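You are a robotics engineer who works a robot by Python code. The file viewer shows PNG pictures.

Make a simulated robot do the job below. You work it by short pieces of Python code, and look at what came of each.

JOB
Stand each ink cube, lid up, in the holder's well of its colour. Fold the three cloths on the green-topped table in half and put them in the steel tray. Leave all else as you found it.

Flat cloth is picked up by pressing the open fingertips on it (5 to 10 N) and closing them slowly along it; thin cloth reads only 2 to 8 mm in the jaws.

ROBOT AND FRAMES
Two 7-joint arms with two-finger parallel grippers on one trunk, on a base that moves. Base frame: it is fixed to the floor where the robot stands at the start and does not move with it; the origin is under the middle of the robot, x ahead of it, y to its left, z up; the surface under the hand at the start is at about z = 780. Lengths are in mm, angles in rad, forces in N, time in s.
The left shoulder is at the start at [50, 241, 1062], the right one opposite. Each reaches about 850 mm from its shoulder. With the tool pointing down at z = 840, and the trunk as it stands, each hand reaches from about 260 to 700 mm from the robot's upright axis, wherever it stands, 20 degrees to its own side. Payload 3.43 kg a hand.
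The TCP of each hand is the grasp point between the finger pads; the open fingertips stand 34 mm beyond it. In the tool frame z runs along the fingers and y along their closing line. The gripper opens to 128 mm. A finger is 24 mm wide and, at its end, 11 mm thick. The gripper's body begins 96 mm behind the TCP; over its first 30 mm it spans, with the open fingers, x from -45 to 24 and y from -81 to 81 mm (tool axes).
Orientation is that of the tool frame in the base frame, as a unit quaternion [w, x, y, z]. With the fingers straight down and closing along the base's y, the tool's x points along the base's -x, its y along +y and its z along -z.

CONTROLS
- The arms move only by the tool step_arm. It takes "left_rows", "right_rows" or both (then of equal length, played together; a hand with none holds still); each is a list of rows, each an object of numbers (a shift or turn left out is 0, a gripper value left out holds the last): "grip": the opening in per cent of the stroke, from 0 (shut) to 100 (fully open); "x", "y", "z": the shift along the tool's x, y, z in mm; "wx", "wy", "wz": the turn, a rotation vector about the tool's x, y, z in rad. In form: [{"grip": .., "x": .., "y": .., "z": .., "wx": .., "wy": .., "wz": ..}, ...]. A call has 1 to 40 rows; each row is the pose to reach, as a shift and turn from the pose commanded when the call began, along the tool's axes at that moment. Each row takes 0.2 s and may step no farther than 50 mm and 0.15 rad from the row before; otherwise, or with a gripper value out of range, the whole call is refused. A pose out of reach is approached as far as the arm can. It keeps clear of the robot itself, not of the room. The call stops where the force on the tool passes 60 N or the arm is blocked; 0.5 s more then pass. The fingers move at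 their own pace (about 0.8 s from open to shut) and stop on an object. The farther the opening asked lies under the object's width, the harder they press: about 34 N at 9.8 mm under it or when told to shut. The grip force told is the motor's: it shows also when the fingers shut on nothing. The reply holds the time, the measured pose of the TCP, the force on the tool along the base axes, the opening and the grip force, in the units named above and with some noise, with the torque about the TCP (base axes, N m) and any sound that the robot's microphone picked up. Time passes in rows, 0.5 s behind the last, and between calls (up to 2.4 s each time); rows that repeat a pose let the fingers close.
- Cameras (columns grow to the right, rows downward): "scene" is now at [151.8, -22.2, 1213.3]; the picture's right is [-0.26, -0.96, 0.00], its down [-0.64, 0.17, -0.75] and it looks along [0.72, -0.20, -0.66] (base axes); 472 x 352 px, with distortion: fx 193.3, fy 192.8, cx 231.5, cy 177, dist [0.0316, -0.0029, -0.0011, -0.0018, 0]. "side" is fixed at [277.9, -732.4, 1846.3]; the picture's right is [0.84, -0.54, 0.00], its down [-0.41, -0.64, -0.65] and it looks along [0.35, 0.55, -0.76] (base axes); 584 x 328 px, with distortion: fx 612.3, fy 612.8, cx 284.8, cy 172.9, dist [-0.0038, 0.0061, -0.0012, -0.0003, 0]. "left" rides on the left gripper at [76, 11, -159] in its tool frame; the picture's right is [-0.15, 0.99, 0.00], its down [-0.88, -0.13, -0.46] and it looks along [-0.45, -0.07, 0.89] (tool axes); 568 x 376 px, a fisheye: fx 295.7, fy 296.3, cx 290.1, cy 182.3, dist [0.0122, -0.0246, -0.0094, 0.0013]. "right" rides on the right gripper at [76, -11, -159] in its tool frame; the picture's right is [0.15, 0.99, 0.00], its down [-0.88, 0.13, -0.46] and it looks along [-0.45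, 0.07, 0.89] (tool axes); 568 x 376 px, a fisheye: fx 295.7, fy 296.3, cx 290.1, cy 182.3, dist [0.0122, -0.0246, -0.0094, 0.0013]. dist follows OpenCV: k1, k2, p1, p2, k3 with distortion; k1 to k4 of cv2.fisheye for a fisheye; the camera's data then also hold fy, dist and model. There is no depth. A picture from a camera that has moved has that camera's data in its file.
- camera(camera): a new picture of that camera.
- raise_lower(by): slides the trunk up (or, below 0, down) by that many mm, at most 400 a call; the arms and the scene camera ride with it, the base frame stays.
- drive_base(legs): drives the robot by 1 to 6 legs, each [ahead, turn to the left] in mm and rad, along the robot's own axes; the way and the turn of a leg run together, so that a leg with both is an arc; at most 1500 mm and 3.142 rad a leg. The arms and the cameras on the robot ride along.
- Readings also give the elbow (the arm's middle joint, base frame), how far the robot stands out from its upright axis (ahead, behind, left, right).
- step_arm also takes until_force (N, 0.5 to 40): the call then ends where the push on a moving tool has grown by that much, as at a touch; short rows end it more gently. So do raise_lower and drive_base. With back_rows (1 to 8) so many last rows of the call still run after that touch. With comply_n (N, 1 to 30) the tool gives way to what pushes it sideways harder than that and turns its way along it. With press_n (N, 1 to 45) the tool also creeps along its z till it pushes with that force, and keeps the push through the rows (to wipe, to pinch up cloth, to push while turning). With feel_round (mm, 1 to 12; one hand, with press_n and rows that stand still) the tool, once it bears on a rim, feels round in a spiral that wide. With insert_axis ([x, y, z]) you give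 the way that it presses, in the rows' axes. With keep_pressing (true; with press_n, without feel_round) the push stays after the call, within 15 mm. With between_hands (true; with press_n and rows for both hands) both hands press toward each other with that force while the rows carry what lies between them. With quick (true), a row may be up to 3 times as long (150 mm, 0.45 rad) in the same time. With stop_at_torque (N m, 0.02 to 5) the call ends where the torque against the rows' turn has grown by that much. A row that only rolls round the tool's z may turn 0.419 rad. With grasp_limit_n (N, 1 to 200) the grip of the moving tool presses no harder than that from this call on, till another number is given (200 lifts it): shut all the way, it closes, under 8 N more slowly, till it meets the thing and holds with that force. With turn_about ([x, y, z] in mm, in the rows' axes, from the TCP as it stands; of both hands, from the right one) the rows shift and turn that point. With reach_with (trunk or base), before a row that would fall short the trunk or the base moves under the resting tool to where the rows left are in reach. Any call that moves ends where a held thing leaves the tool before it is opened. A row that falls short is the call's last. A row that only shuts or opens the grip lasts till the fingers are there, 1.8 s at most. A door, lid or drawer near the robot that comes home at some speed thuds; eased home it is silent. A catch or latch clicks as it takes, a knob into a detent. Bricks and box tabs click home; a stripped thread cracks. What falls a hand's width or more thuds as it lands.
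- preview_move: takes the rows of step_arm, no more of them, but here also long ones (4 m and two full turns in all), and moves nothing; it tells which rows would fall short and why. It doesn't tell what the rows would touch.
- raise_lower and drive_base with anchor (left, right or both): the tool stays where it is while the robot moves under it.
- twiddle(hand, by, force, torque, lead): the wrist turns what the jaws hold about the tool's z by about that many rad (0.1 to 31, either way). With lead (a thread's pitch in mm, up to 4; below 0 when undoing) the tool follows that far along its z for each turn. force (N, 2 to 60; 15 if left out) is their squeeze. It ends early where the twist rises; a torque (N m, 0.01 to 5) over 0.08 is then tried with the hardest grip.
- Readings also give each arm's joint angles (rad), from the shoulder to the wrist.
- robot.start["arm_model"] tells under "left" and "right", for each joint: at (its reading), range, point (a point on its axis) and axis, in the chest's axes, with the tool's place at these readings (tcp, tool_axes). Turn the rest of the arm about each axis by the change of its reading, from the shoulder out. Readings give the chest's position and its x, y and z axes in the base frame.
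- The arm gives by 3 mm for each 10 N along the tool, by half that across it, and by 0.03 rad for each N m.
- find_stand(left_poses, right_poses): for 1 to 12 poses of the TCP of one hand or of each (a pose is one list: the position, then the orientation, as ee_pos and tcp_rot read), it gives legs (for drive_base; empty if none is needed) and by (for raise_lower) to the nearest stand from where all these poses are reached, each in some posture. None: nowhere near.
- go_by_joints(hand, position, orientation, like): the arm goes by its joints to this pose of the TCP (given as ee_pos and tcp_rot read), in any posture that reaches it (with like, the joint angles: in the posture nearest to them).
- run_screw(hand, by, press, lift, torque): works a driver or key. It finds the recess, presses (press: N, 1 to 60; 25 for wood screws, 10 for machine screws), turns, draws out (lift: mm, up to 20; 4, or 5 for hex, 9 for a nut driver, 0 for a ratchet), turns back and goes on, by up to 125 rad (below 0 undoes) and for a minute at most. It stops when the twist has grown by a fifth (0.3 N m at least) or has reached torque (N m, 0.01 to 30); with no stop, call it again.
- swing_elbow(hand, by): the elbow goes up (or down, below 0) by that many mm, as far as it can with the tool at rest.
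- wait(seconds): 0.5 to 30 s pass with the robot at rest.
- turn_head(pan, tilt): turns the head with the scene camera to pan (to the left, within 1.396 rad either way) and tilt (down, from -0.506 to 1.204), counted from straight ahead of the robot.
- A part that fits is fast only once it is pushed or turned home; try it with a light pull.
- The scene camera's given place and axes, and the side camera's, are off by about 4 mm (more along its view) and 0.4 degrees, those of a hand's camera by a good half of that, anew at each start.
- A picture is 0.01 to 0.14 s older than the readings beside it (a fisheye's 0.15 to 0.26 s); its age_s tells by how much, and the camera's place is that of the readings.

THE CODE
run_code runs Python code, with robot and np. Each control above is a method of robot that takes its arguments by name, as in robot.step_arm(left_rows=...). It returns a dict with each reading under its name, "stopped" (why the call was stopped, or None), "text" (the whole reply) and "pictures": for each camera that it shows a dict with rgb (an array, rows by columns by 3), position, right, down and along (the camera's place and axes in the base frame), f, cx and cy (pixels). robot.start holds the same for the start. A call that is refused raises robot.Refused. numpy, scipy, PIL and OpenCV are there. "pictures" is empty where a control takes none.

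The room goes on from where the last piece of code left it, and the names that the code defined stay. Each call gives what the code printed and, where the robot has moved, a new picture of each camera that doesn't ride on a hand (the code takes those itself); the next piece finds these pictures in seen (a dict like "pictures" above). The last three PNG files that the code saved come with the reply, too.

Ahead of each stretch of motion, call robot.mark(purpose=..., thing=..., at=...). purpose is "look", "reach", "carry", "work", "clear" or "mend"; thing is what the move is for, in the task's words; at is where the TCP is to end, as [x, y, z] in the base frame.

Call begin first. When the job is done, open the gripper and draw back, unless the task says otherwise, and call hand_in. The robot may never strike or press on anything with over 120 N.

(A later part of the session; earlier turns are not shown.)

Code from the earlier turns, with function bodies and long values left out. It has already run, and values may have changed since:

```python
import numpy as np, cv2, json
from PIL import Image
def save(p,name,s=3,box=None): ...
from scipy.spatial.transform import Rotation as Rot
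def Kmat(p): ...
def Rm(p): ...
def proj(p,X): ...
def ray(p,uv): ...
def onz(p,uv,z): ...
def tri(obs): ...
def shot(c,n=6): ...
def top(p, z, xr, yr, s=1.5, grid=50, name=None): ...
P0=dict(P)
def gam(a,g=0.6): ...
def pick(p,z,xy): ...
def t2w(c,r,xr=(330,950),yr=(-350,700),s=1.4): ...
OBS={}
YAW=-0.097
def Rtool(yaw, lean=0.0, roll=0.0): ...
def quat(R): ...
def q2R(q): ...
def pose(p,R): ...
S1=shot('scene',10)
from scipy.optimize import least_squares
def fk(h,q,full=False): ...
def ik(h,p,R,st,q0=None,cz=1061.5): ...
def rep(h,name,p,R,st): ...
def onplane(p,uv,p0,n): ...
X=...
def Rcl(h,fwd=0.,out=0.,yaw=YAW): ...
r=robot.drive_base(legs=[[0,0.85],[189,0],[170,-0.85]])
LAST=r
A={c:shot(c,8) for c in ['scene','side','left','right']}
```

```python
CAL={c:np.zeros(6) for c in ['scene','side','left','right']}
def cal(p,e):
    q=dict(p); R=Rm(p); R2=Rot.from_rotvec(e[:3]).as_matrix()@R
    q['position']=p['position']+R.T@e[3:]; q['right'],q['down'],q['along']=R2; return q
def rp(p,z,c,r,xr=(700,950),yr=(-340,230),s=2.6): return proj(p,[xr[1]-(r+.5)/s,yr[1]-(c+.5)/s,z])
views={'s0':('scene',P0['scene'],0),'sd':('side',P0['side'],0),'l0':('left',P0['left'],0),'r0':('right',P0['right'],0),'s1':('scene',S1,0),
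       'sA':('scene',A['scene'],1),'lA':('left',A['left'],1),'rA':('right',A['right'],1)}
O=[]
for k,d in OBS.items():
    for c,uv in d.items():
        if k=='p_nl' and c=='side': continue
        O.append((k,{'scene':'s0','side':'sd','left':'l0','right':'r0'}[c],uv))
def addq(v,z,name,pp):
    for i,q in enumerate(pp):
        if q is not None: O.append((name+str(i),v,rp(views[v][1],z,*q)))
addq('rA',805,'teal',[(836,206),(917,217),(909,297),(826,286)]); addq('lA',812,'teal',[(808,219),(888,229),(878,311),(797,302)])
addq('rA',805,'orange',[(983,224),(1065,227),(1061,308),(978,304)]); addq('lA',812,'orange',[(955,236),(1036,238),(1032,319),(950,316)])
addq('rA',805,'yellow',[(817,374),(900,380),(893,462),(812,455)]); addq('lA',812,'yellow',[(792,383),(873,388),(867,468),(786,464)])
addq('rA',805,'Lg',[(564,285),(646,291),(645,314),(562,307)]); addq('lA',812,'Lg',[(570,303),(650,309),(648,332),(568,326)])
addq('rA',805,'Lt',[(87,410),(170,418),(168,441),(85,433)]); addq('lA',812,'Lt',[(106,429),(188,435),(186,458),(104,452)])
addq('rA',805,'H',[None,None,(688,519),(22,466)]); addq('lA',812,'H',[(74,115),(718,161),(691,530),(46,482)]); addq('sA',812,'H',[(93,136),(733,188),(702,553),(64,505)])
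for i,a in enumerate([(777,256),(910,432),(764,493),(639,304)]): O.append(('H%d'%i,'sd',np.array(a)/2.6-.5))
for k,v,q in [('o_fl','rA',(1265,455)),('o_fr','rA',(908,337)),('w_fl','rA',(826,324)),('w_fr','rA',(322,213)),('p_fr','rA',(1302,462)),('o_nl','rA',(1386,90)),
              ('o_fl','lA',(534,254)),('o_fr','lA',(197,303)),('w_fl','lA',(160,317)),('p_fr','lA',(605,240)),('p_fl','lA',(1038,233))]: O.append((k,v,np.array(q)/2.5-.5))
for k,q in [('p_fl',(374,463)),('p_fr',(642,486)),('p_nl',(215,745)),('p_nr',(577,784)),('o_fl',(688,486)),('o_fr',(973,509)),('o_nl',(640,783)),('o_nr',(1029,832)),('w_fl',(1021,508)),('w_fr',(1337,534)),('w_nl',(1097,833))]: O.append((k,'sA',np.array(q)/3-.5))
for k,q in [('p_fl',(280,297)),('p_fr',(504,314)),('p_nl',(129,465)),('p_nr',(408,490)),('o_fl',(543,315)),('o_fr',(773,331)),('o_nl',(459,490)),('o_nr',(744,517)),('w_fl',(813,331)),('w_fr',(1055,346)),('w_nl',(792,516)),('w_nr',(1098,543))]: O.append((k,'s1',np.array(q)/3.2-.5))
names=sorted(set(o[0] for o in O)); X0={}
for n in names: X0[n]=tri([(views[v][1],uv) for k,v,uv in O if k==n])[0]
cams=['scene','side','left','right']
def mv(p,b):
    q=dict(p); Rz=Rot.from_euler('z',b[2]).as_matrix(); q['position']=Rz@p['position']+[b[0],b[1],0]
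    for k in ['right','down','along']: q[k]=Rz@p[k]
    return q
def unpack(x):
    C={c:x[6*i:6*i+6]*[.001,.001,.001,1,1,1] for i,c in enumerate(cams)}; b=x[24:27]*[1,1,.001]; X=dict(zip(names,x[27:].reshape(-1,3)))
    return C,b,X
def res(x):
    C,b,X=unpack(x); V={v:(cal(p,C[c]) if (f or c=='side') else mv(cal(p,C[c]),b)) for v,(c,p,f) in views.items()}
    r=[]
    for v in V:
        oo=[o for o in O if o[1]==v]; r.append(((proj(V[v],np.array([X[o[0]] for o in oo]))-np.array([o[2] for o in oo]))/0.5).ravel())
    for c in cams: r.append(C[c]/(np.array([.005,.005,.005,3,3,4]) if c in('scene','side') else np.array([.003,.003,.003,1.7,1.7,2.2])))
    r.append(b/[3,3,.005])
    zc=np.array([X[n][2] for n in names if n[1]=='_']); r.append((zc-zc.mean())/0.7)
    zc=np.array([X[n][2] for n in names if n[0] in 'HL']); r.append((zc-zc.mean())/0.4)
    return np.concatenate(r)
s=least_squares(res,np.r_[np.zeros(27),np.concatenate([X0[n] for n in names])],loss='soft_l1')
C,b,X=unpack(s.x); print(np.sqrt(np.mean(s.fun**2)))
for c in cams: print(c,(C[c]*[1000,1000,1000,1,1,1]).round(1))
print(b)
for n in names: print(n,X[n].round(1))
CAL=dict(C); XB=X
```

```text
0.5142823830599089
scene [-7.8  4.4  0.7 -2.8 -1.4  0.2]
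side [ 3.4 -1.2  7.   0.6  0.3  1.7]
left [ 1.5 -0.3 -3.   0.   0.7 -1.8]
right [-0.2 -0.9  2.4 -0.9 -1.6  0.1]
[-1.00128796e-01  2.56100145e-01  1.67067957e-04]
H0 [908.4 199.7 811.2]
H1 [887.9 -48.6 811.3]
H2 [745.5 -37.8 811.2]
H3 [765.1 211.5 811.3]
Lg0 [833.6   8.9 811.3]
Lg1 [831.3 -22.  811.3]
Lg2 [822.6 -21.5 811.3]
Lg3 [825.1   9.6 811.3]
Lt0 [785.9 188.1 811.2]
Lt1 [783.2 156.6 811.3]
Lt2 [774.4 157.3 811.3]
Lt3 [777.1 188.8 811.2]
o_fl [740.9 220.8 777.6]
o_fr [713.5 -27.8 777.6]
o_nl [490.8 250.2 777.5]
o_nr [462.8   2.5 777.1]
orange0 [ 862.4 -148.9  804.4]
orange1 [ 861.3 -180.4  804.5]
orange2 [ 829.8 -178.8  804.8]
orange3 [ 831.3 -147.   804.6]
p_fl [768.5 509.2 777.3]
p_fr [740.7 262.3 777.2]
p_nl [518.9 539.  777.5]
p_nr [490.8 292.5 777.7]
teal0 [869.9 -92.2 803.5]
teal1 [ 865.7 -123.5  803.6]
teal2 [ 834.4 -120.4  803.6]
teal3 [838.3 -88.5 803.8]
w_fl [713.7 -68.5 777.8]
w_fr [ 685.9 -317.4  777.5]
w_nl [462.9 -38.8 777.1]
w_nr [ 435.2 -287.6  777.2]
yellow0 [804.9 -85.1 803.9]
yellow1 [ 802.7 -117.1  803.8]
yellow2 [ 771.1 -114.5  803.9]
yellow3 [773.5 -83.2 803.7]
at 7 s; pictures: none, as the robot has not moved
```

```python
from scipy.ndimage import map_coordinates, gaussian_filter1d
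def samp(p,X):
    uv=proj(p,X); im=p['rgb'].astype(float)
    return np.stack([map_coordinates(im[...,k],[uv[...,1],uv[...,0]],order=3,mode='nearest') for k in range(3)],-1)
def sq(c,size,z):
    x,y,a=c[:3]; e1=np.array([np.cos(a),np.sin(a),0]); e2=np.array([-np.sin(a),np.cos(a),0]); o=np.array([x,y,z]); h=size/2
    return np.array([o+h*e1+h*e2,o+h*e1-h*e2,o-h*e1-h*e2,o-h*e1+h*e2])
def edge(p,a,b,n,w=2.5,segs=3,t0=.12,t1=.88):
    # offsets of the strongest edge along n, for sub-segments of a->b
    out=[]; ds=np.arange(-w-1,w+1.01,0.1); T=np.linspace(t0,t1,segs+1)
    for i in range(segs):
        ts=np.linspace(T[i],T[i+1],6); Pn=a+ts[:,None]*(b-a)
        pr=samp(p,Pn[:,None,:]+ds[None,:,None]*n).mean(0)
        g=np.linalg.norm(gaussian_filter1d(pr,4,axis=0,order=1),axis=1)[10:-10]; k=g.argmax()
        out.append((Pn.mean(0)+ds[10:-10][k]*n, g[k]*10, 0<k<len(g)-1))
    return out
def fitsq(p,c,size,z,sides=(0,1,2,3),free=False,w=2.5,it=3,mins=3):
    # sides: 0 far,1 right,2 near,3 left
    c=np.array(list(c[:3])+[size],float)
    for _ in range(it):
        Q=sq(c,c[3],z); E=[]
        for s_ in sides:
            a,b=Q[s_],Q[(s_+1)%4]; n=(a+b)/2-[c[0],c[1],z]; n/=np.linalg.norm(n)
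            E+=[(s_,e[0],e[1]) for e in edge(p,a,b,n,w) if e[2] and e[1]>mins]
        c0=c.copy()
        def f(v):
            r=[]
            for s_,X,g in E:
                an=v[2]-s_*np.pi/2; r.append((X[0]-v[0])*np.cos(an)+(X[1]-v[1])*np.sin(an)-v[3]/2)
            return np.r_[r,(v[3]-size)*(0.02 if free else 20),(v[:2]-c0[:2])*.02,(v[2]-c0[2])*.5]
        s=least_squares(f,c,loss='soft_l1',f_scale=.3); c=s.x; w=max(1.5,w*.7)
    return c,float(np.sqrt(np.mean(s.fun[:len(E)]**2))) if E else 99,len(E)
def draw(p,z,xr,yr,s,sqs,name,grid=0):
    im=top(p,z,xr,yr,s,grid=grid); im=np.ascontiguousarray(gam(im,0.7))
    for c,size in sqs:
        Q=sq(c,size,z); pp=np.c_[(yr[1]-Q[:,1])*s-.5,(xr[1]-Q[:,0])*s-.5]
        cv2.polylines(im,[(pp*16).round().astype(np.int32)],True,(0,255,255),1,cv2.LINE_AA,4)
    if name: Image.fromarray(im).save(name)
    return im
Ac={c:cal(A[c],CAL[c]) for c in A}
SD=cal(P0['side'],CAL['side'])
cube={'yellow':[788,-100,-.07],'teal':[852,-106,-.12],'orange':[846,-164,-.04],'blue':[782,-158,-.14],'red':[776,-216,-.03],'purple':[840,-222,-.09],'green':[823,-283,.52],'pink':[905,-300,.52]}
for k in cube:
    z=804 if k!='pink' else 801.5
    for nm,p in [('r',Ac['right']),('l',Ac['left']),('sd',SD),('sc',Ac['scene'])]:
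        if nm=='r' and k in('green','pink','red'): continue
        c,e,n=fitsq(p,cube[k],31.7,z,free=(nm in 'rl'),w=3.5); print(k,nm,c.round(2),round(e,2),n)
        if nm=='r' or (nm=='l' and k in('green','pink','red')): new=c[:3]
    cube[k]=new
HY=-0.080; Hc=np.mean([XB['H%d'%i][:2] for i in range(4)],0); eu=np.array([np.cos(HY),np.sin(HY)]); ev=np.array([-np.sin(HY),np.cos(HY)])
well={}
for i,row in enumerate([['teal','blue','purple','pink'],['red','orange','yellow','green']]):
    for j,k in enumerate(row): well[k]=np.r_[Hc+eu*(-28+60*i)+ev*(87.5-58.3*j),HY]
for k in well:
    for nm,p in [('r',Ac['right']),('l',Ac['left']),('sd',SD)]:
        c,e,n=fitsq(p,well[k],35,811.2,free=True,w=2.5); print('well',k,nm,c.round(2),round(e,2),n, ((c[:2]-Hc)@eu).round(1),((c[:2]-Hc)@ev).round(1))
draw(Ac['left'],811.2,(735,920),(-60,225),5,[(c,35) for c in well.values()],'a.png')
draw(Ac['left'],804,(740,940),(-335,-60),5,[(c,31.7) for c in cube.values()],'b.png')
draw(SD,804,(740,940),(-335,-60),5,[(c,31.7) for c in cube.values()],'c.png');
```

```text
yellow r [ 7.8755e+02 -9.9380e+01 -8.0000e-02  3.1660e+01] 0.28 12
yellow l [ 7.8709e+02 -9.9290e+01 -1.1000e-01  3.3180e+01] 0.18 11
yellow sd [ 7.8752e+02 -9.8100e+01 -9.0000e-02  3.1700e+01] 0.16 12
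yellow sc [ 7.8696e+02 -9.9180e+01 -9.0000e-02  3.1700e+01] 0.53 11
teal r [ 8.5131e+02 -1.0567e+02 -1.7000e-01  3.1880e+01] 0.24 11
teal l [ 8.5195e+02 -1.0516e+02 -1.3000e-01  3.1100e+01] 0.65 11
teal sd [ 8.5172e+02 -1.0424e+02 -1.8000e-01  3.1700e+01] 0.23 12
teal sc [ 8.5137e+02 -1.0466e+02 -7.0000e-02  3.1700e+01] 0.67 11
orange r [ 8.4605e+02 -1.6395e+02 -3.0000e-02  3.1970e+01] 0.14 12
orange l [ 8.4647e+02 -1.6464e+02 -5.0000e-02  3.2760e+01] 0.55 12
orange sd [ 8.4619e+02 -1.6303e+02 -2.0000e-02  3.1700e+01] 0.37 12
orange sc [ 8.4525e+02 -1.6382e+02 -2.0000e-02  3.1700e+01] 0.02 4
blue r [ 7.8199e+02 -1.5803e+02 -1.7000e-01  3.1980e+01] 0.14 11
blue l [ 7.8240e+02 -1.5893e+02 -1.8000e-01  3.2450e+01] 0.32 12
blue sd [ 7.8229e+02 -1.5687e+02 -1.7000e-01  3.1700e+01] 0.54 10
blue sc [ 7.8074e+02 -1.5786e+02 -1.4000e-01  3.1700e+01] 0.54 8
red l [ 7.7697e+02 -2.1731e+02 -3.0000e-02  3.1430e+01] 0.25 12
red sd [ 7.7700e+02 -2.1586e+02 -1.0000e-02  3.1700e+01] 0.4 12
red sc [ 7.7527e+02 -2.1695e+02 -4.0000e-02  3.1700e+01] 0.4 9
purple r [ 8.4082e+02 -2.2233e+02 -1.0000e-01  3.2240e+01] 0.32 12
purple l [ 8.4124e+02 -2.2320e+02 -9.0000e-02  3.1020e+01] 0.65 10
purple sd [ 8.4101e+02 -2.2139e+02 -9.0000e-02  3.1700e+01] 0.42 12
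purple sc [ 840.88 -223.08   -0.     31.7 ] 0.57 11
green l [ 8.2347e+02 -2.8403e+02  4.9000e-01  3.1670e+01] 0.75 9
green sd [ 8.2416e+02 -2.8303e+02  6.0000e-01  3.1700e+01] 0.19 11
green sc [ 8.2302e+02 -2.8311e+02  6.0000e-01  3.1700e+01] 0.24 11
pink l [ 9.0792e+02 -3.0314e+02  6.1000e-01  3.3250e+01] 0.67 12
pink sd [ 9.0485e+02 -3.0011e+02  6.2000e-01  3.1700e+01] 0.19 6
pink sc [ 9.0469e+02 -3.0209e+02  5.7000e-01  3.1700e+01] 0.53 12
well teal r [ 8.0579e+02  1.6964e+02 -9.0000e-02  3.4080e+01] 0.15 12 -28.0 86.5
well teal l [ 8.0572e+02  1.7132e+02 -7.0000e-02  3.4720e+01] 0.34 9 -28.2 88.2
well teal sd [ 8.0583e+02  1.7110e+02 -9.0000e-02  3.4860e+01] 0.14 12 -28.0 87.9
well blue r [ 8.0167e+02  1.1199e+02 -4.0000e-02  3.4970e+01] 0.59 6 -27.5 28.7
well blue l [ 8.0139e+02  1.1319e+02 -9.0000e-02  3.4700e+01] 0.13 12 -27.8 29.9
well blue sd [ 8.0124e+02  1.1313e+02 -9.0000e-02  3.4750e+01] 0.11 12 -28.0 29.8
well purple r [ 7.9953e+02  5.3150e+01 -4.3000e-01  3.4890e+01] 0.0 2 -24.9 -30.1
well purple l [ 7.9686e+02  5.5370e+01 -8.0000e-02  3.4890e+01] 0.16 12 -27.7 -28.1
well purple sd [ 7.965e+02  5.513e+01 -8.000e-02  3.479e+01] 0.12 12 -28.1 -28.4
well pink r [ 7.9213e+02 -4.0500e+00 -9.0000e-02  3.4530e+01] 0.65 11 -27.7 -87.7
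well pink l [ 7.9212e+02 -2.6800e+00 -7.0000e-02  3.5470e+01] 0.21 12 -27.8 -86.4
well pink sd [ 7.9141e+02 -2.7400e+00 -9.0000e-02  3.5380e+01] 0.1 12 -28.5 -86.5
well red r [ 8.6576e+02  1.6812e+02 -5.0000e-02  3.4960e+01] 0.0 1 31.9 89.8
well red l [ 8.6791e+02  1.6560e+02 -1.0000e-01  3.5810e+01] 0.56 7 34.3 87.4
well red sd [ 8.6788e+02  1.6618e+02 -8.0000e-02  3.4630e+01] 0.11 12 34.2 88.0
well orange r [ 8.6094e+02  1.0735e+02 -9.0000e-02  3.5000e+01] 0.0 1 32.0 28.8
well orange l [ 8.6178e+02  1.0622e+02 -1.6000e-01  3.2540e+01] 0.34 5 32.9 27.7
well orange sd [ 8.6293e+02  1.0828e+02 -9.0000e-02  3.4900e+01] 0.13 12 33.9 29.9
well yellow r [ 8.5757e+02  4.8790e+01 -5.0000e-02  3.4440e+01] 0.49 10 33.3 -29.8
well yellow l [ 8.5804e+02  5.0450e+01 -5.0000e-02  3.5750e+01] 0.49 12 33.6 -28.1
well yellow sd [ 8.5785e+02  5.0330e+01 -8.0000e-02  3.5430e+01] 0.35 12 33.5 -28.3
well green r [ 8.5377e+02 -8.6700e+00 -8.0000e-02  3.4370e+01] 0.1 12 34.1 -87.4
well green l [ 8.4997e+02 -7.5000e+00 -7.0000e-02  3.4620e+01] 0.1 9 30.2 -86.6
well green sd [ 8.5392e+02 -7.4800e+00 -8.0000e-02  3.4780e+01] 0.07 12 34.2 -86.2
at 7 s; pictures: a.png, b.png, c.png
```

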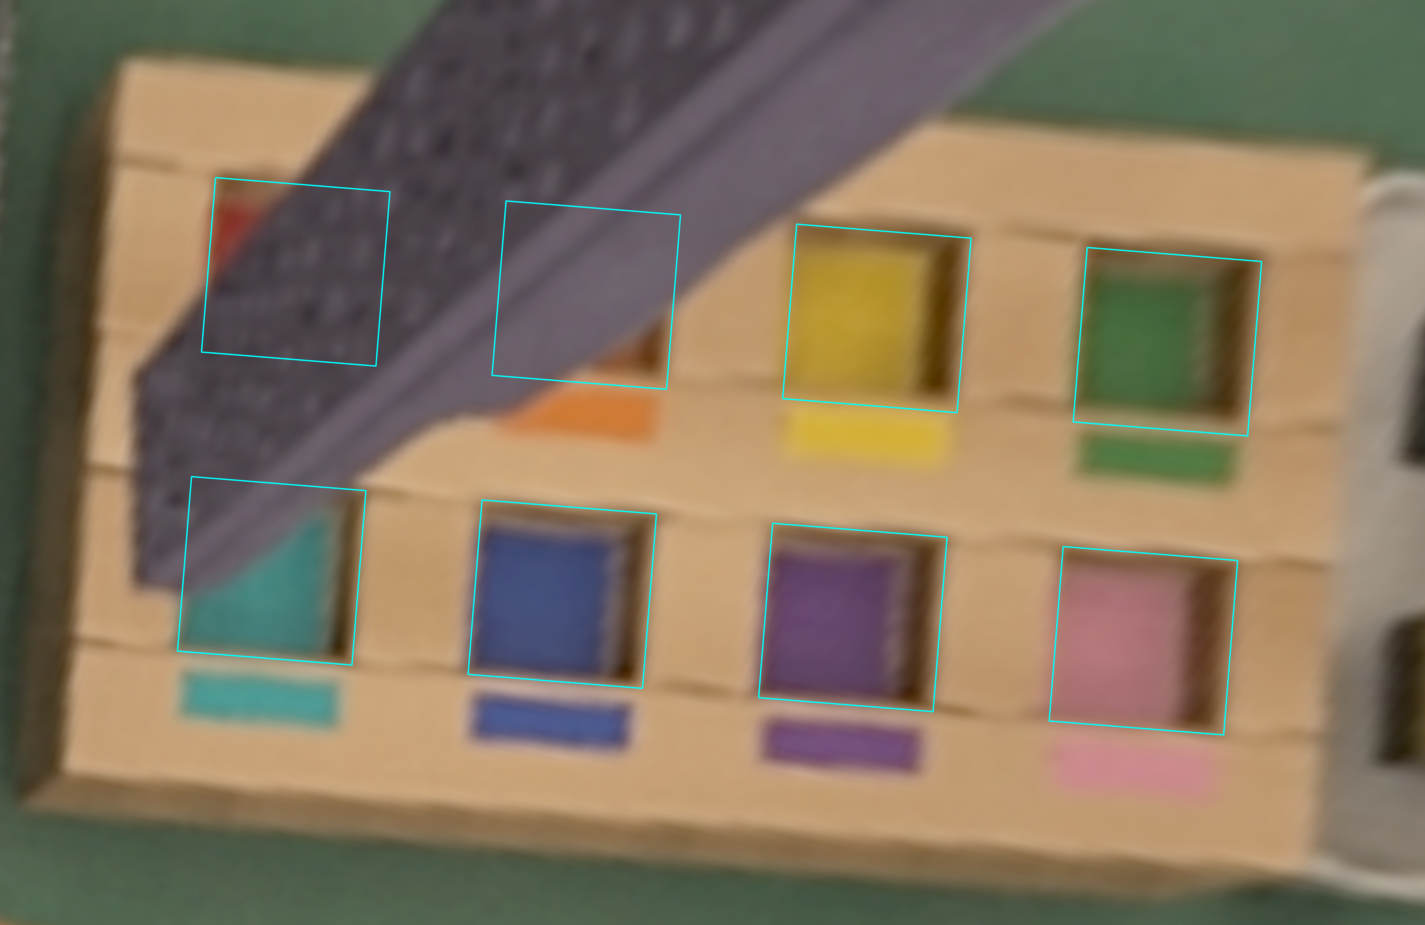

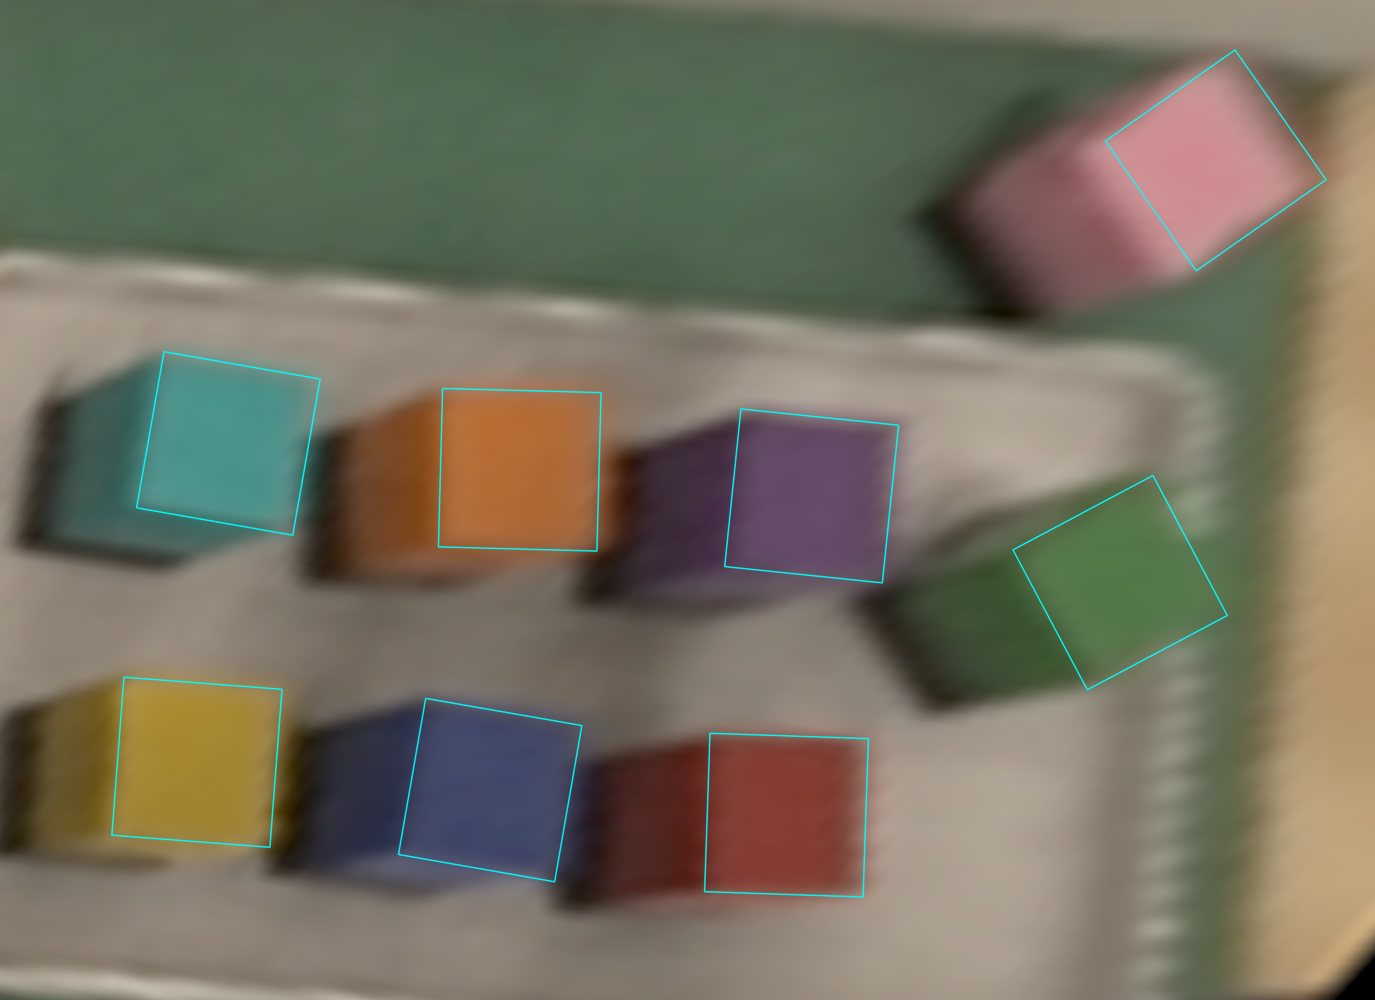

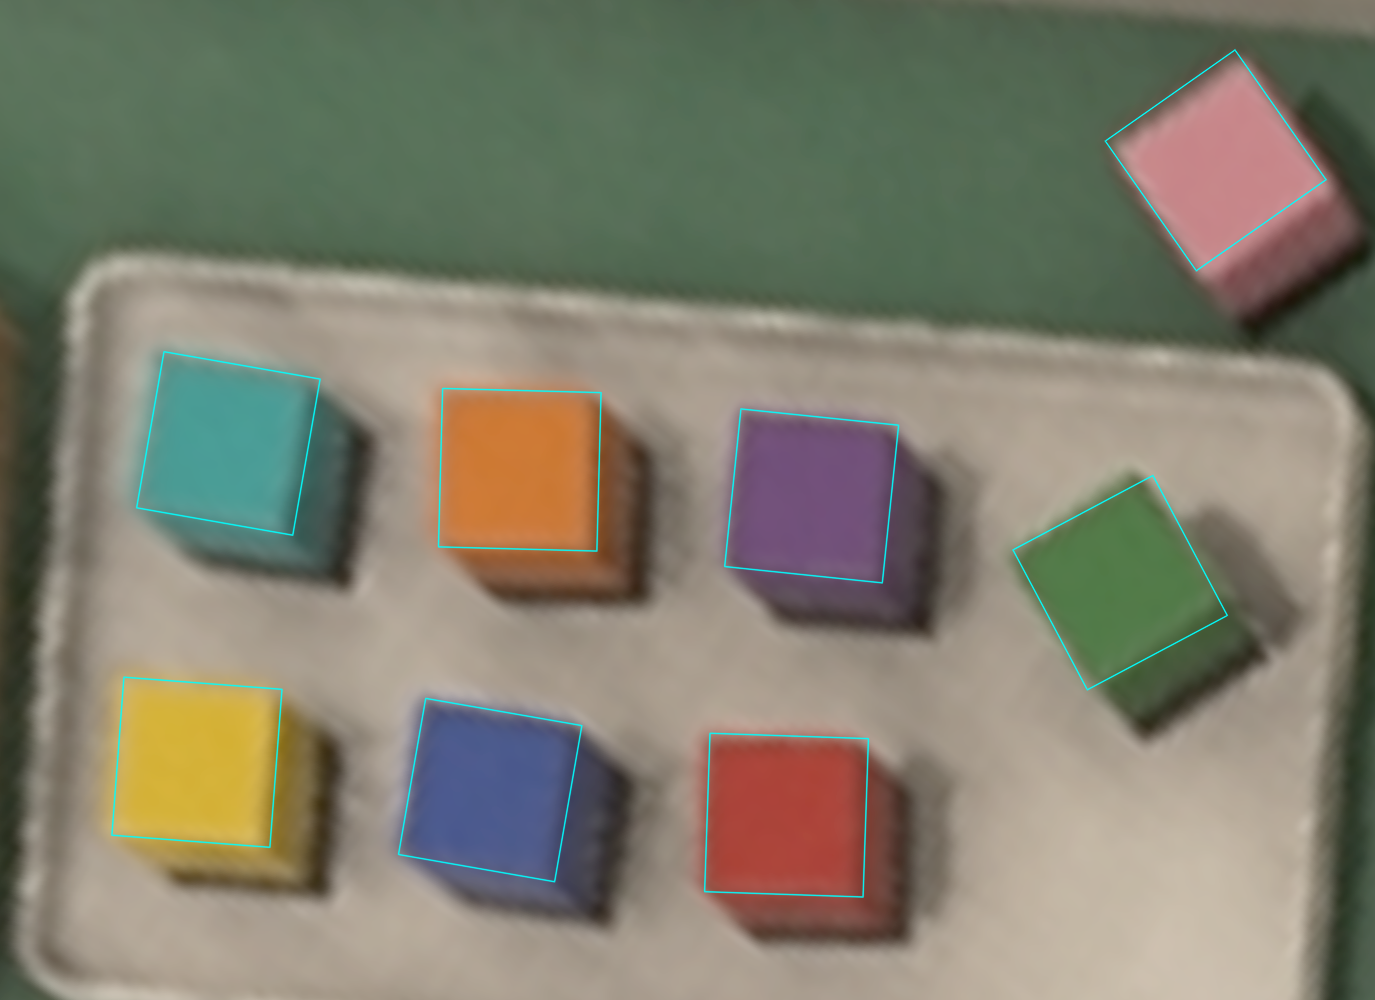

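```python
np.set_printoptions(suppress=True,linewidth=150)
from scipy.spatial.transform import Slerp
for i,row in enumerate([['teal','blue','purple','pink'],['red','orange','yellow','green']]):
    for j,k in enumerate(row): well[k]=np.r_[Hc+eu*(-28+62*i)+ev*(87.0-58*j),HY]
cube['green']=np.array([824,-283.6,0.60]); cube['pink']=np.array([905,-301,0.61]); cube['red']=np.array([777,-216.8,-0.02])
def cur(h): return np.array(LAST[h+'_ee_pos'],float),q2R(LAST[h+'_tcp_rot'])
def torow(h,p,R,g=None):
    p0,R0=cur(h); d=R0.T@(np.array(p)-p0); w=Rot.from_matrix(R0.T@R).as_rotvec()
    r=dict(x=float(d[0]),y=float(d[1]),z=float(d[2]),wx=float(w[0]),wy=float(w[1]),wz=float(w[2]))
    if g is not None: r['grip']=float(g)
    return r
def smooth(pts,rad=25):
    pts=[np.array(p,float) for p in pts]; out=[pts[0]]
    for a,b,c in zip(pts,pts[1:],pts[2:]):
        r1=min(rad,np.linalg.norm(a-b)*(.9 if a is pts[0] else .5)); r2=min(rad,np.linalg.norm(c-b)*(.9 if c is pts[-1] else .5))
        A_=b+(a-b)/np.linalg.norm(a-b)*r1; C_=b+(c-b)/np.linalg.norm(c-b)*r2
        for t in np.linspace(0,1,12): out.append((1-t)**2*A_+2*t*(1-t)*b+t*t*C_)
    out.append(pts[-1]); out=np.array(out); s=np.r_[0,np.cumsum(np.linalg.norm(np.diff(out,axis=0),axis=1))]
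    return out,s
def ease(n):
    v=np.minimum(1,np.minimum((np.arange(n)+.7)/2.5,(n-np.arange(n)-.4)/3)); return np.cumsum(v)/v.sum()
def plan(h,pts,R,n=None,rad=25,v=42,rs=(0,1),start=None):
    p0,R0=cur(h) if start is None else start; out,s=smooth([p0]+list(pts),rad)
    rv=Rot.from_matrix(R0.T@R).as_rotvec(); ang=np.linalg.norm(rv)
    def mk(n):
        f=ease(n); fr=np.clip((f-rs[0])/(rs[1]-rs[0]),0,1)
        return f,fr
    if n is None:
        n=2
        while True:
            f,fr=mk(n)
            if np.diff(np.r_[0,f]).max()*s[-1]<=v and np.diff(np.r_[0,fr]).max()*ang<=0.14: break
            n+=1
    f,fr=mk(n)
    return [(np.array([np.interp(a*s[-1],s,out[:,k]) for k in range(3)]),R0@Rot.from_rotvec(rv*b).as_matrix()) for a,b in zip(f,fr)]
def rows(h,pl,g=None):
    if g is None or np.isscalar(g): g=[g]*len(pl)
    return [torow(h,p,R,gg) for (p,R),gg in zip(pl,g)]
def brief(r,hs=('left','right')):
    print('t',r['time'],'stopped:',r['stopped'])
    for h in hs: print(' ',h,r[h+'_ee_pos'],'F',r[h+'_ft_force'],'w',r[h+'_gripper_width'],'gf',r[h+'_gripper_force'],'q',np.round(r[h+'_joint angles'],2))
    known=('time','left_','right_','trunk travel','robot x','stands out','chest ','head pan')
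    for l in r['text'].split('\n'):
        if not l.startswith(known): print('  !',l)
def step(L=None,R=None,show=True,**kw):
    global LAST
    a={}
    if L: a['left_rows']=L
    if R: a['right_rows']=R
    r=robot.step_arm(**a,**kw); LAST=r
    if show: brief(r,[h for h,x in (('left',L),('right',R)) if x])
    return r
def hshot(h,n=5): return cal(shot(h,n),CAL[h])
pL=plan('left',[(640,505,930)],Rcl('left',0,0.15))
c=cube['yellow']; pR=plan('right',[(c[0],c[1],895),(c[0],c[1],860)],Rtool(c[2]),rad=40)
pR=pR+[pR[-1]]*(len(pL)-len(pR))
print(len(pL),len(pR))
pv=robot.preview_move(left_rows=rows('left',pL),right_rows=rows('right',pR)); print(pv['text'])
```

```text
14 14
every row is in reach
at 7 s; pictures: scene, side
```

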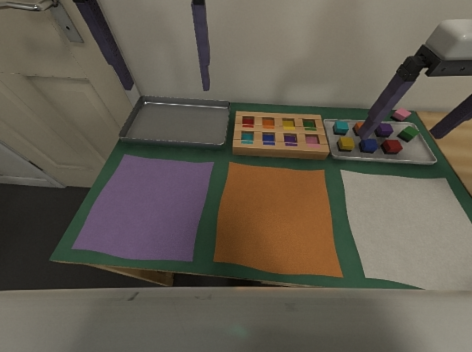

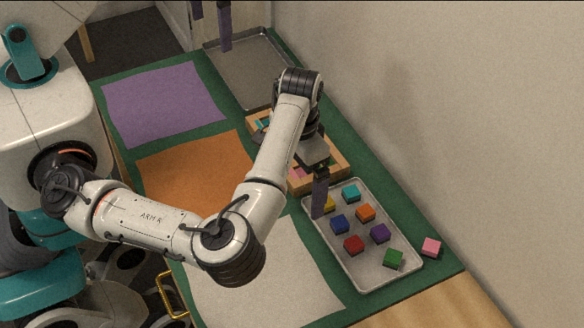

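```python
c=cube['yellow']
robot.mark(purpose='reach',thing='yellow ink cube',at=[c[0],c[1],826])
pR=plan('right',[(c[0],c[1],895),(c[0],c[1],860)],Rtool(c[2]),rad=40,n=14)
step(L=rows('left',pL,45),R=rows('right',pR,37))
def fingers(p,h,S=5,box=None,name='a.png',extra=[]):
    p0,R0=cur(h); w=LAST[h+'_gripper_width']/2
    im=np.ascontiguousarray(gam(np.array(Image.fromarray(p['rgb']).resize((568*S,376*S),Image.BICUBIC)),0.6))
    def poly(X,col):
        X=np.array(X,float); X=np.concatenate([np.linspace(a,b,8) for a,b in zip(X,X[1:])])
        uv=(proj(p,X)+.5)*S-.5; cv2.polylines(im,[(uv*16).round().astype(np.int32)],False,col,1,cv2.LINE_AA,4)
    for s in(-1,1):
        poly([p0+R0@np.array(v) for v in [(12,s*w,-20),(12,s*w,34),(-12,s*w,34),(-12,s*w,-20)]],(0,255,0))
        poly([p0+R0@np.array(v) for v in [(12,s*w,34),(12,s*(w+11),34),(12,s*(w+11),10)]],(0,255,0))
    for Q in extra: poly(list(Q)+[Q[0]],(0,255,255))
    box=box or (170,100,410,270)
    im=im[box[1]*S:box[3]*S,box[0]*S:box[2]*S]
    if name: Image.fromarray(im).save(name)
    return im
p=hshot('right'); H1=p
fingers(p,'right',S=6,extra=[sq(cube[k],32,804) for k in cube])
for k in ['yellow','blue','teal','red','orange']: print(k,cube[k].round(2),fitsq(p,cube[k],32,804,free=True))
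```

```text
t 10.5 stopped: None
  left [640.7, 504.7, 930.1] F [-0.4, -3.0, 2.3] w 57.1 gf 0.1 q [ 2.25  1.26 -1.99  2.08 -1.17  1.58 -0.86]
  right [788.0, -99.6, 860.1] F [0.9, 1.8, 1.7] w 48.0 gf 0.0 q [ 1.87  0.87 -1.9   1.54 -1.38  1.48 -2.45]
  ! left joints allow a turn about the tool's z of: [2.094, -3.84]
  ! right joints allow a turn about the tool's z of: [5.585, -0.524]
yellow [787.55 -99.38  -0.08] (array([ 787.79312701, -100.85988651,   -0.08706481,   31.64688552]), 0.11047117644682719, 12)
blue [ 781.99 -158.03   -0.17] (array([ 781.99127804, -159.5162618 ,   -0.16228308,   32.12861364]), 0.16824242155103816, 12)
teal [ 851.31 -105.67   -0.17] (array([ 851.35668587, -106.92284008,   -0.1750323 ,   31.47640893]), 0.1475304330236324, 12)
red [ 777.   -216.8    -0.02] (array([ 776.59816677, -218.68144487,   -0.02692298,   31.54294965]), 0.3044985134563298, 12)
orange [ 846.05 -163.95   -0.03] (array([ 847.87219427, -163.73372545,   -0.05301244,   35.42897604]), 0.5202473785944312, 6)
at 10 s; pictures: scene, side, a.png
```

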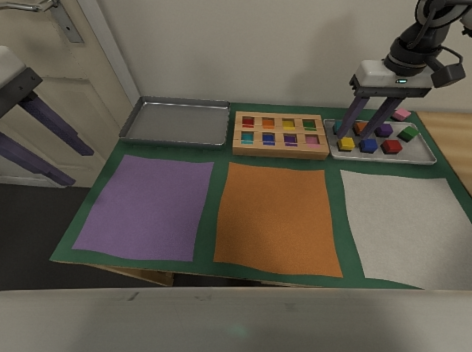

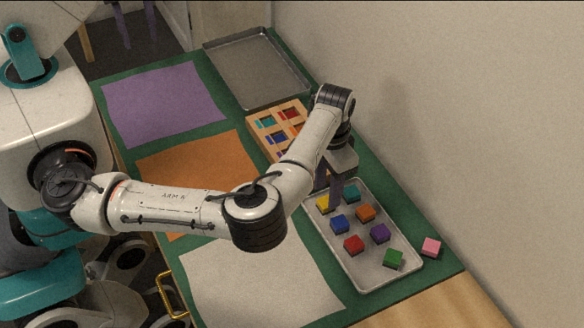

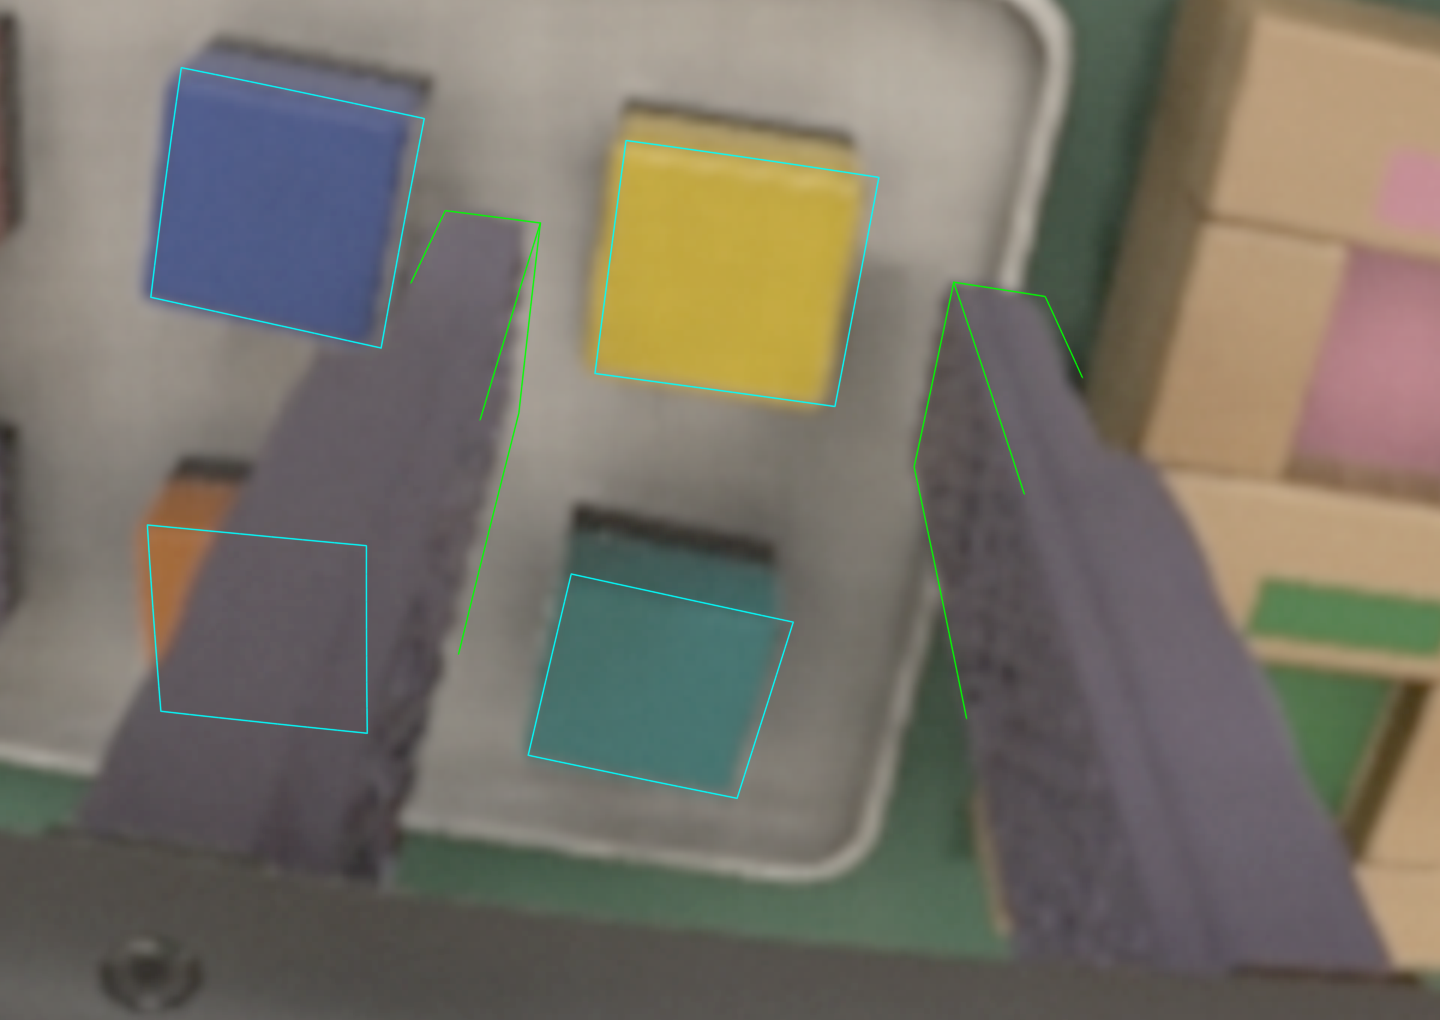

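```python
c=cube['yellow']; Rg=Rtool(-0.085)
pl=plan('right',[(787.7,-99.8,826)],Rg,n=4)
rw=rows('right',pl); rw.append(dict(rw[-1],grip=20))
step(R=rw)
p=hshot('right'); H2=p
print(fitsq(p,cube['yellow'],32,804,free=True))
print(fitsq(p,cube['teal'],32,804,free=True))
fingers(p,'right',S=6,extra=[sq(cube[k],32,804) for k in cube]);
```

```text
t 12.3 stopped: None
  right [787.1, -99.7, 825.9] F [0.9, 0.4, 0.3] w 31.4 gf 19.1 q [ 1.81  0.87 -1.92  1.53 -1.41  1.42 -2.44]
  ! right joints allow a turn about the tool's z of: [5.585, -0.524]
(array([ 789.19388074, -100.68756336,   -0.07976377,   30.39929149]), 0.2277224379669067, 12)
(array([ 851.45023937, -106.71799493,   -0.17604614,   31.44358943]), 0.12369175484808377, 7)
at 12 s; pictures: scene, side, a.png
```

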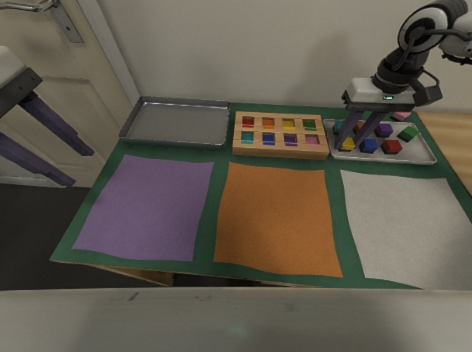

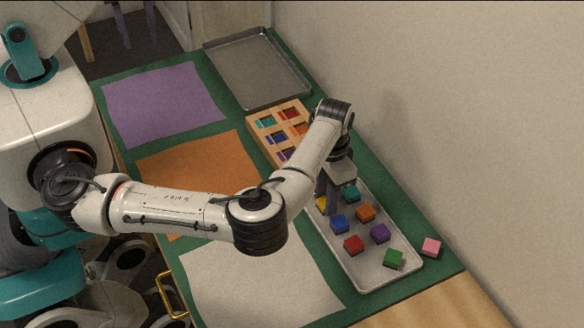

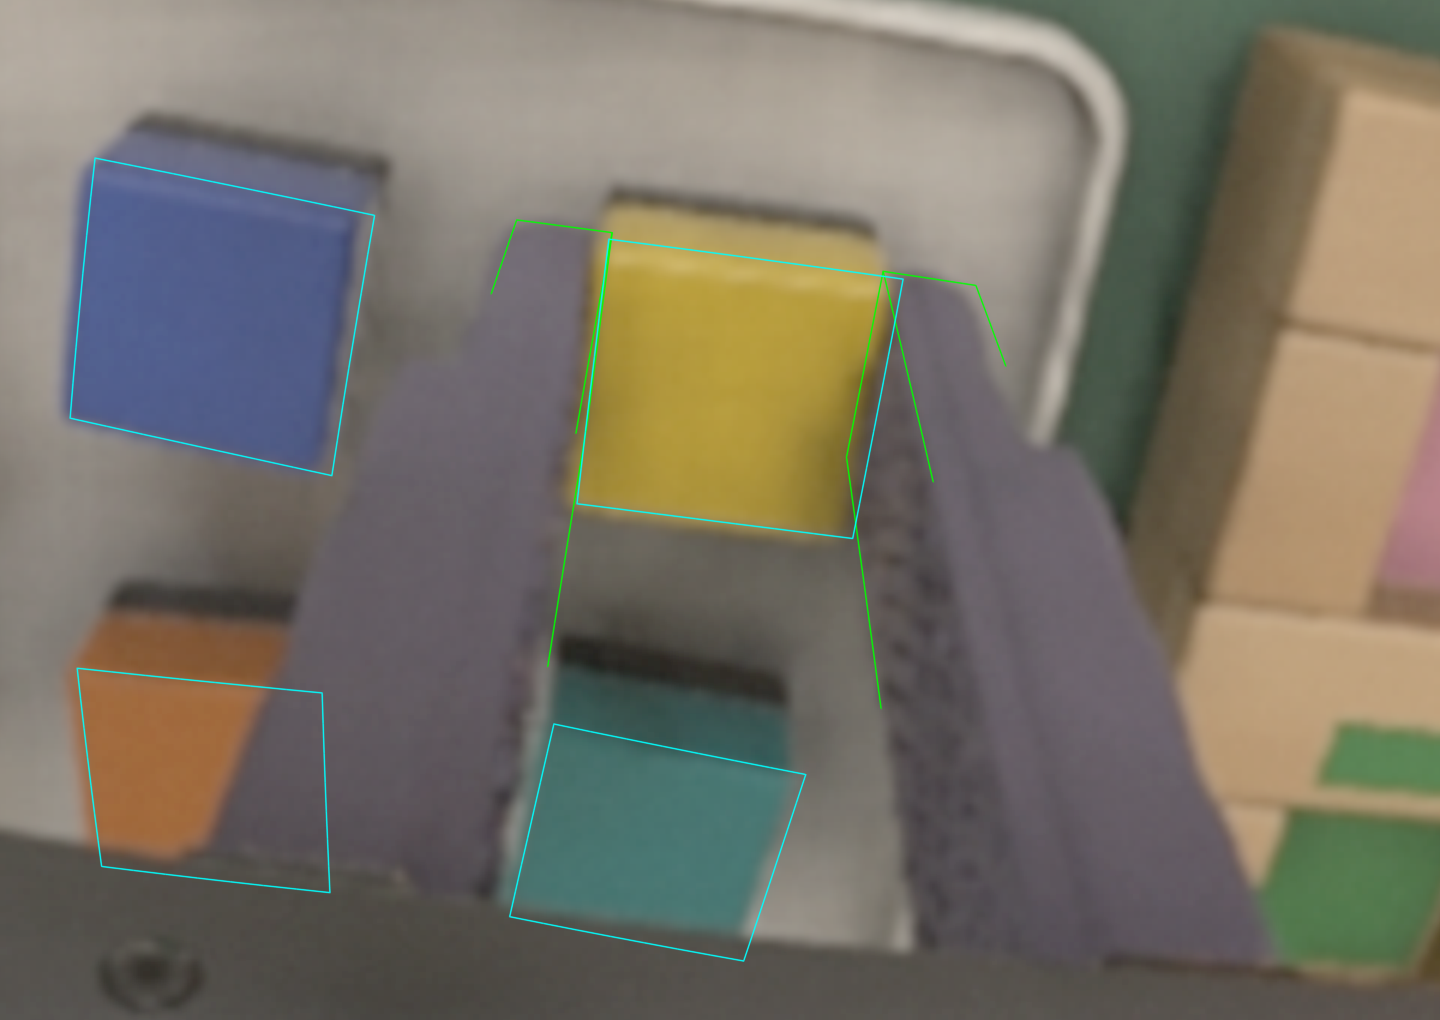

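```python
def holdfit(p,ks=None,verbose=False):
    d=np.zeros(2)
    for w_ in (2.8,1.6):
        E=[]
        for k in (ks or well):
            c=well[k].copy(); c[:2]+=d; Q=sq(c,35,811.2)
            for s_ in range(4):
                a,b=Q[s_],Q[(s_+1)%4]; n=(a+b)/2-[c[0],c[1],811.2]; n/=np.linalg.norm(n)
                for X,g,ok in edge(p,a,b,n,w_):
                    if not ok or g<6: continue
                    col=samp(p,np.array([X+n*1.6]))[0]
                    if not(col[0]>70 and 1.15<col[0]/col[1]<1.6 and 1.2<col[1]/col[2]<1.9): continue   # wood outside the rim
                    E.append((n[:2],(X[:2]-well[k][:2])@n[:2]-17.5,k,s_))
        N=np.array([e[0] for e in E]); y=np.array([e[1] for e in E])
        s=least_squares(lambda v:N@v[:2]+v[2]-y,np.r_[d,0],loss='cauchy',f_scale=.3); d=s.x[:2]
    if verbose:
        for k in well:
            print(k,{s_:np.round(np.mean([e[1] for e in E if e[2]==k and e[3]==s_]),1) for s_ in range(4) if any(e[2]==k and e[3]==s_ for e in E)})
    return d,s.x[2],len(E)
def heldfit(p,dz=22,size=31.7):
    p0,R0=cur('right'); yaw=np.arctan2(-R0[0,1],R0[1,1])
    c,e,n=fitsq(p,[p0[0]+.5,p0[1]-1,yaw],size,p0[2]-dz,sides=(0,1,3),w=2.5)
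    return c,e,n
k='yellow'; w=well[k]; Rp=Rtool(HY)
robot.mark(purpose='carry',thing='yellow ink cube',at=[w[0],w[1],850])
p0,_=cur('right'); tgt=np.array([w[0]-1.0,w[1]-0.3])
pl=plan('right',[(p0[0],p0[1],893),(tgt[0],tgt[1],893),(tgt[0],tgt[1],867)],Rp,rad=30)
step(R=rows('right',pl))
p=hshot('right'); H3=p
d=holdfit(p,verbose=True); print(d); print(heldfit(p), w)
fingers(p,'right',S=5,box=(140,60,440,270),extra=[sq(well[k],35,811.2) for k in well]);
```

```text
t 14.5 stopped: None
  right [857.9, 49.1, 866.6] F [1.1, 1.5, 0.2] w 31.4 gf 18.6 q [ 1.79  0.37 -1.84  1.11 -1.31  1.5  -2.36]
  ! right joints allow a turn about the tool's z of: [5.585, -0.524]
teal {0: np.float64(0.6), 1: np.float64(3.4), 2: np.float64(-1.2)}
blue {0: np.float64(0.6), 1: np.float64(2.9), 2: np.float64(-0.9), 3: np.float64(-3.4)}
purple {0: np.float64(0.4), 1: np.float64(3.0), 2: np.float64(-0.5), 3: np.float64(-2.7)}
pink {0: np.float64(0.2), 1: np.float64(2.2), 2: np.float64(-0.5), 3: np.float64(-1.9)}
red {0: np.float64(-0.0), 1: np.float64(3.7), 2: np.float64(-0.5)}
orange {0: np.float64(-0.1), 1: np.float64(3.4), 2: np.float64(0.1), 3: np.float64(-3.7)}
yellow {1: np.float64(3.1), 2: np.float64(0.6), 3: np.float64(-1.3)}
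green {0: np.float64(-0.5), 1: np.float64(2.3), 2: np.float64(0.1), 3: np.float64(-2.7)}
(array([ 0.11088032, -3.02133024]), np.float64(-0.01522339045849456), 81)
(array([859.05008715,  48.12249581,  -0.06658761,  31.69846212]), 0.26043908042264763, 9) [858.31799081  49.57275809  -0.08      ]
at 15 s; pictures: scene, side, a.png
```

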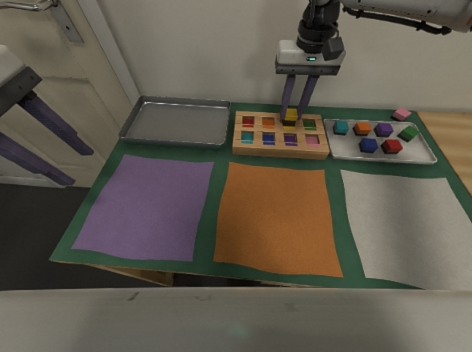

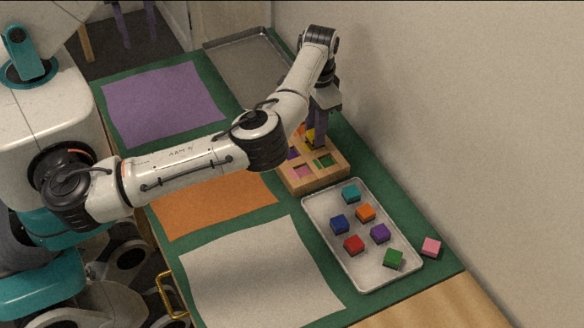

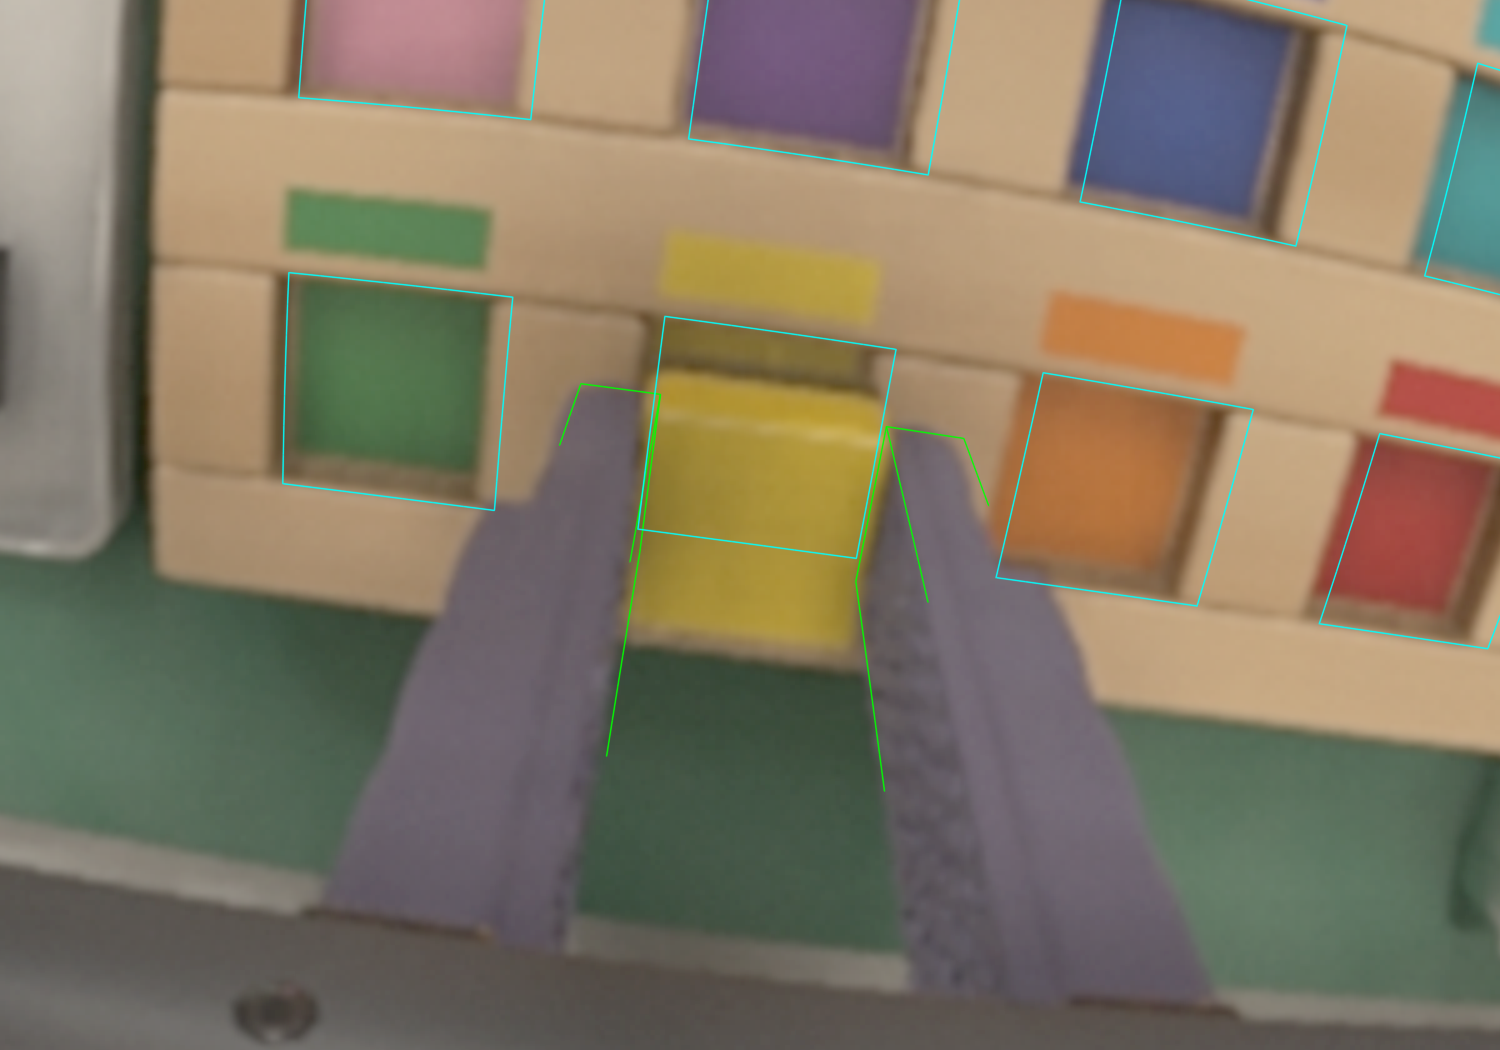

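```python
p0,R0=cur('right'); t=p0+[-0.9,-1.6,0]
rw=[torow('right',(t[0],t[1],z),Rtool(HY-0.004)) for z in (863,858,853,849,846)]
step(R=rw,until_force=6)
p=hshot('right'); fingers(p,'right',S=5,box=(140,60,440,270),extra=[sq(well[k],35,811.2) for k in well]); print(holdfit(p),heldfit(p))
```

```text
t 15.7 stopped: None
  right [857.0, 47.6, 849.8] F [0.8, 0.7, 6.1] w 31.4 gf 19.3 q [ 1.76  0.38 -1.85  1.12 -1.32  1.47 -2.36]
  ! right joints allow a turn about the tool's z of: [5.585, -0.524]
(array([ 0.35972565, -2.28428039]), np.float64(-0.07074143665072974), 81) (array([858.45188123,  46.59538456,  -0.07350656,  31.698626  ]), 0.2233314369997475, 9)
at 16 s; pictures: scene, side, a.png
```

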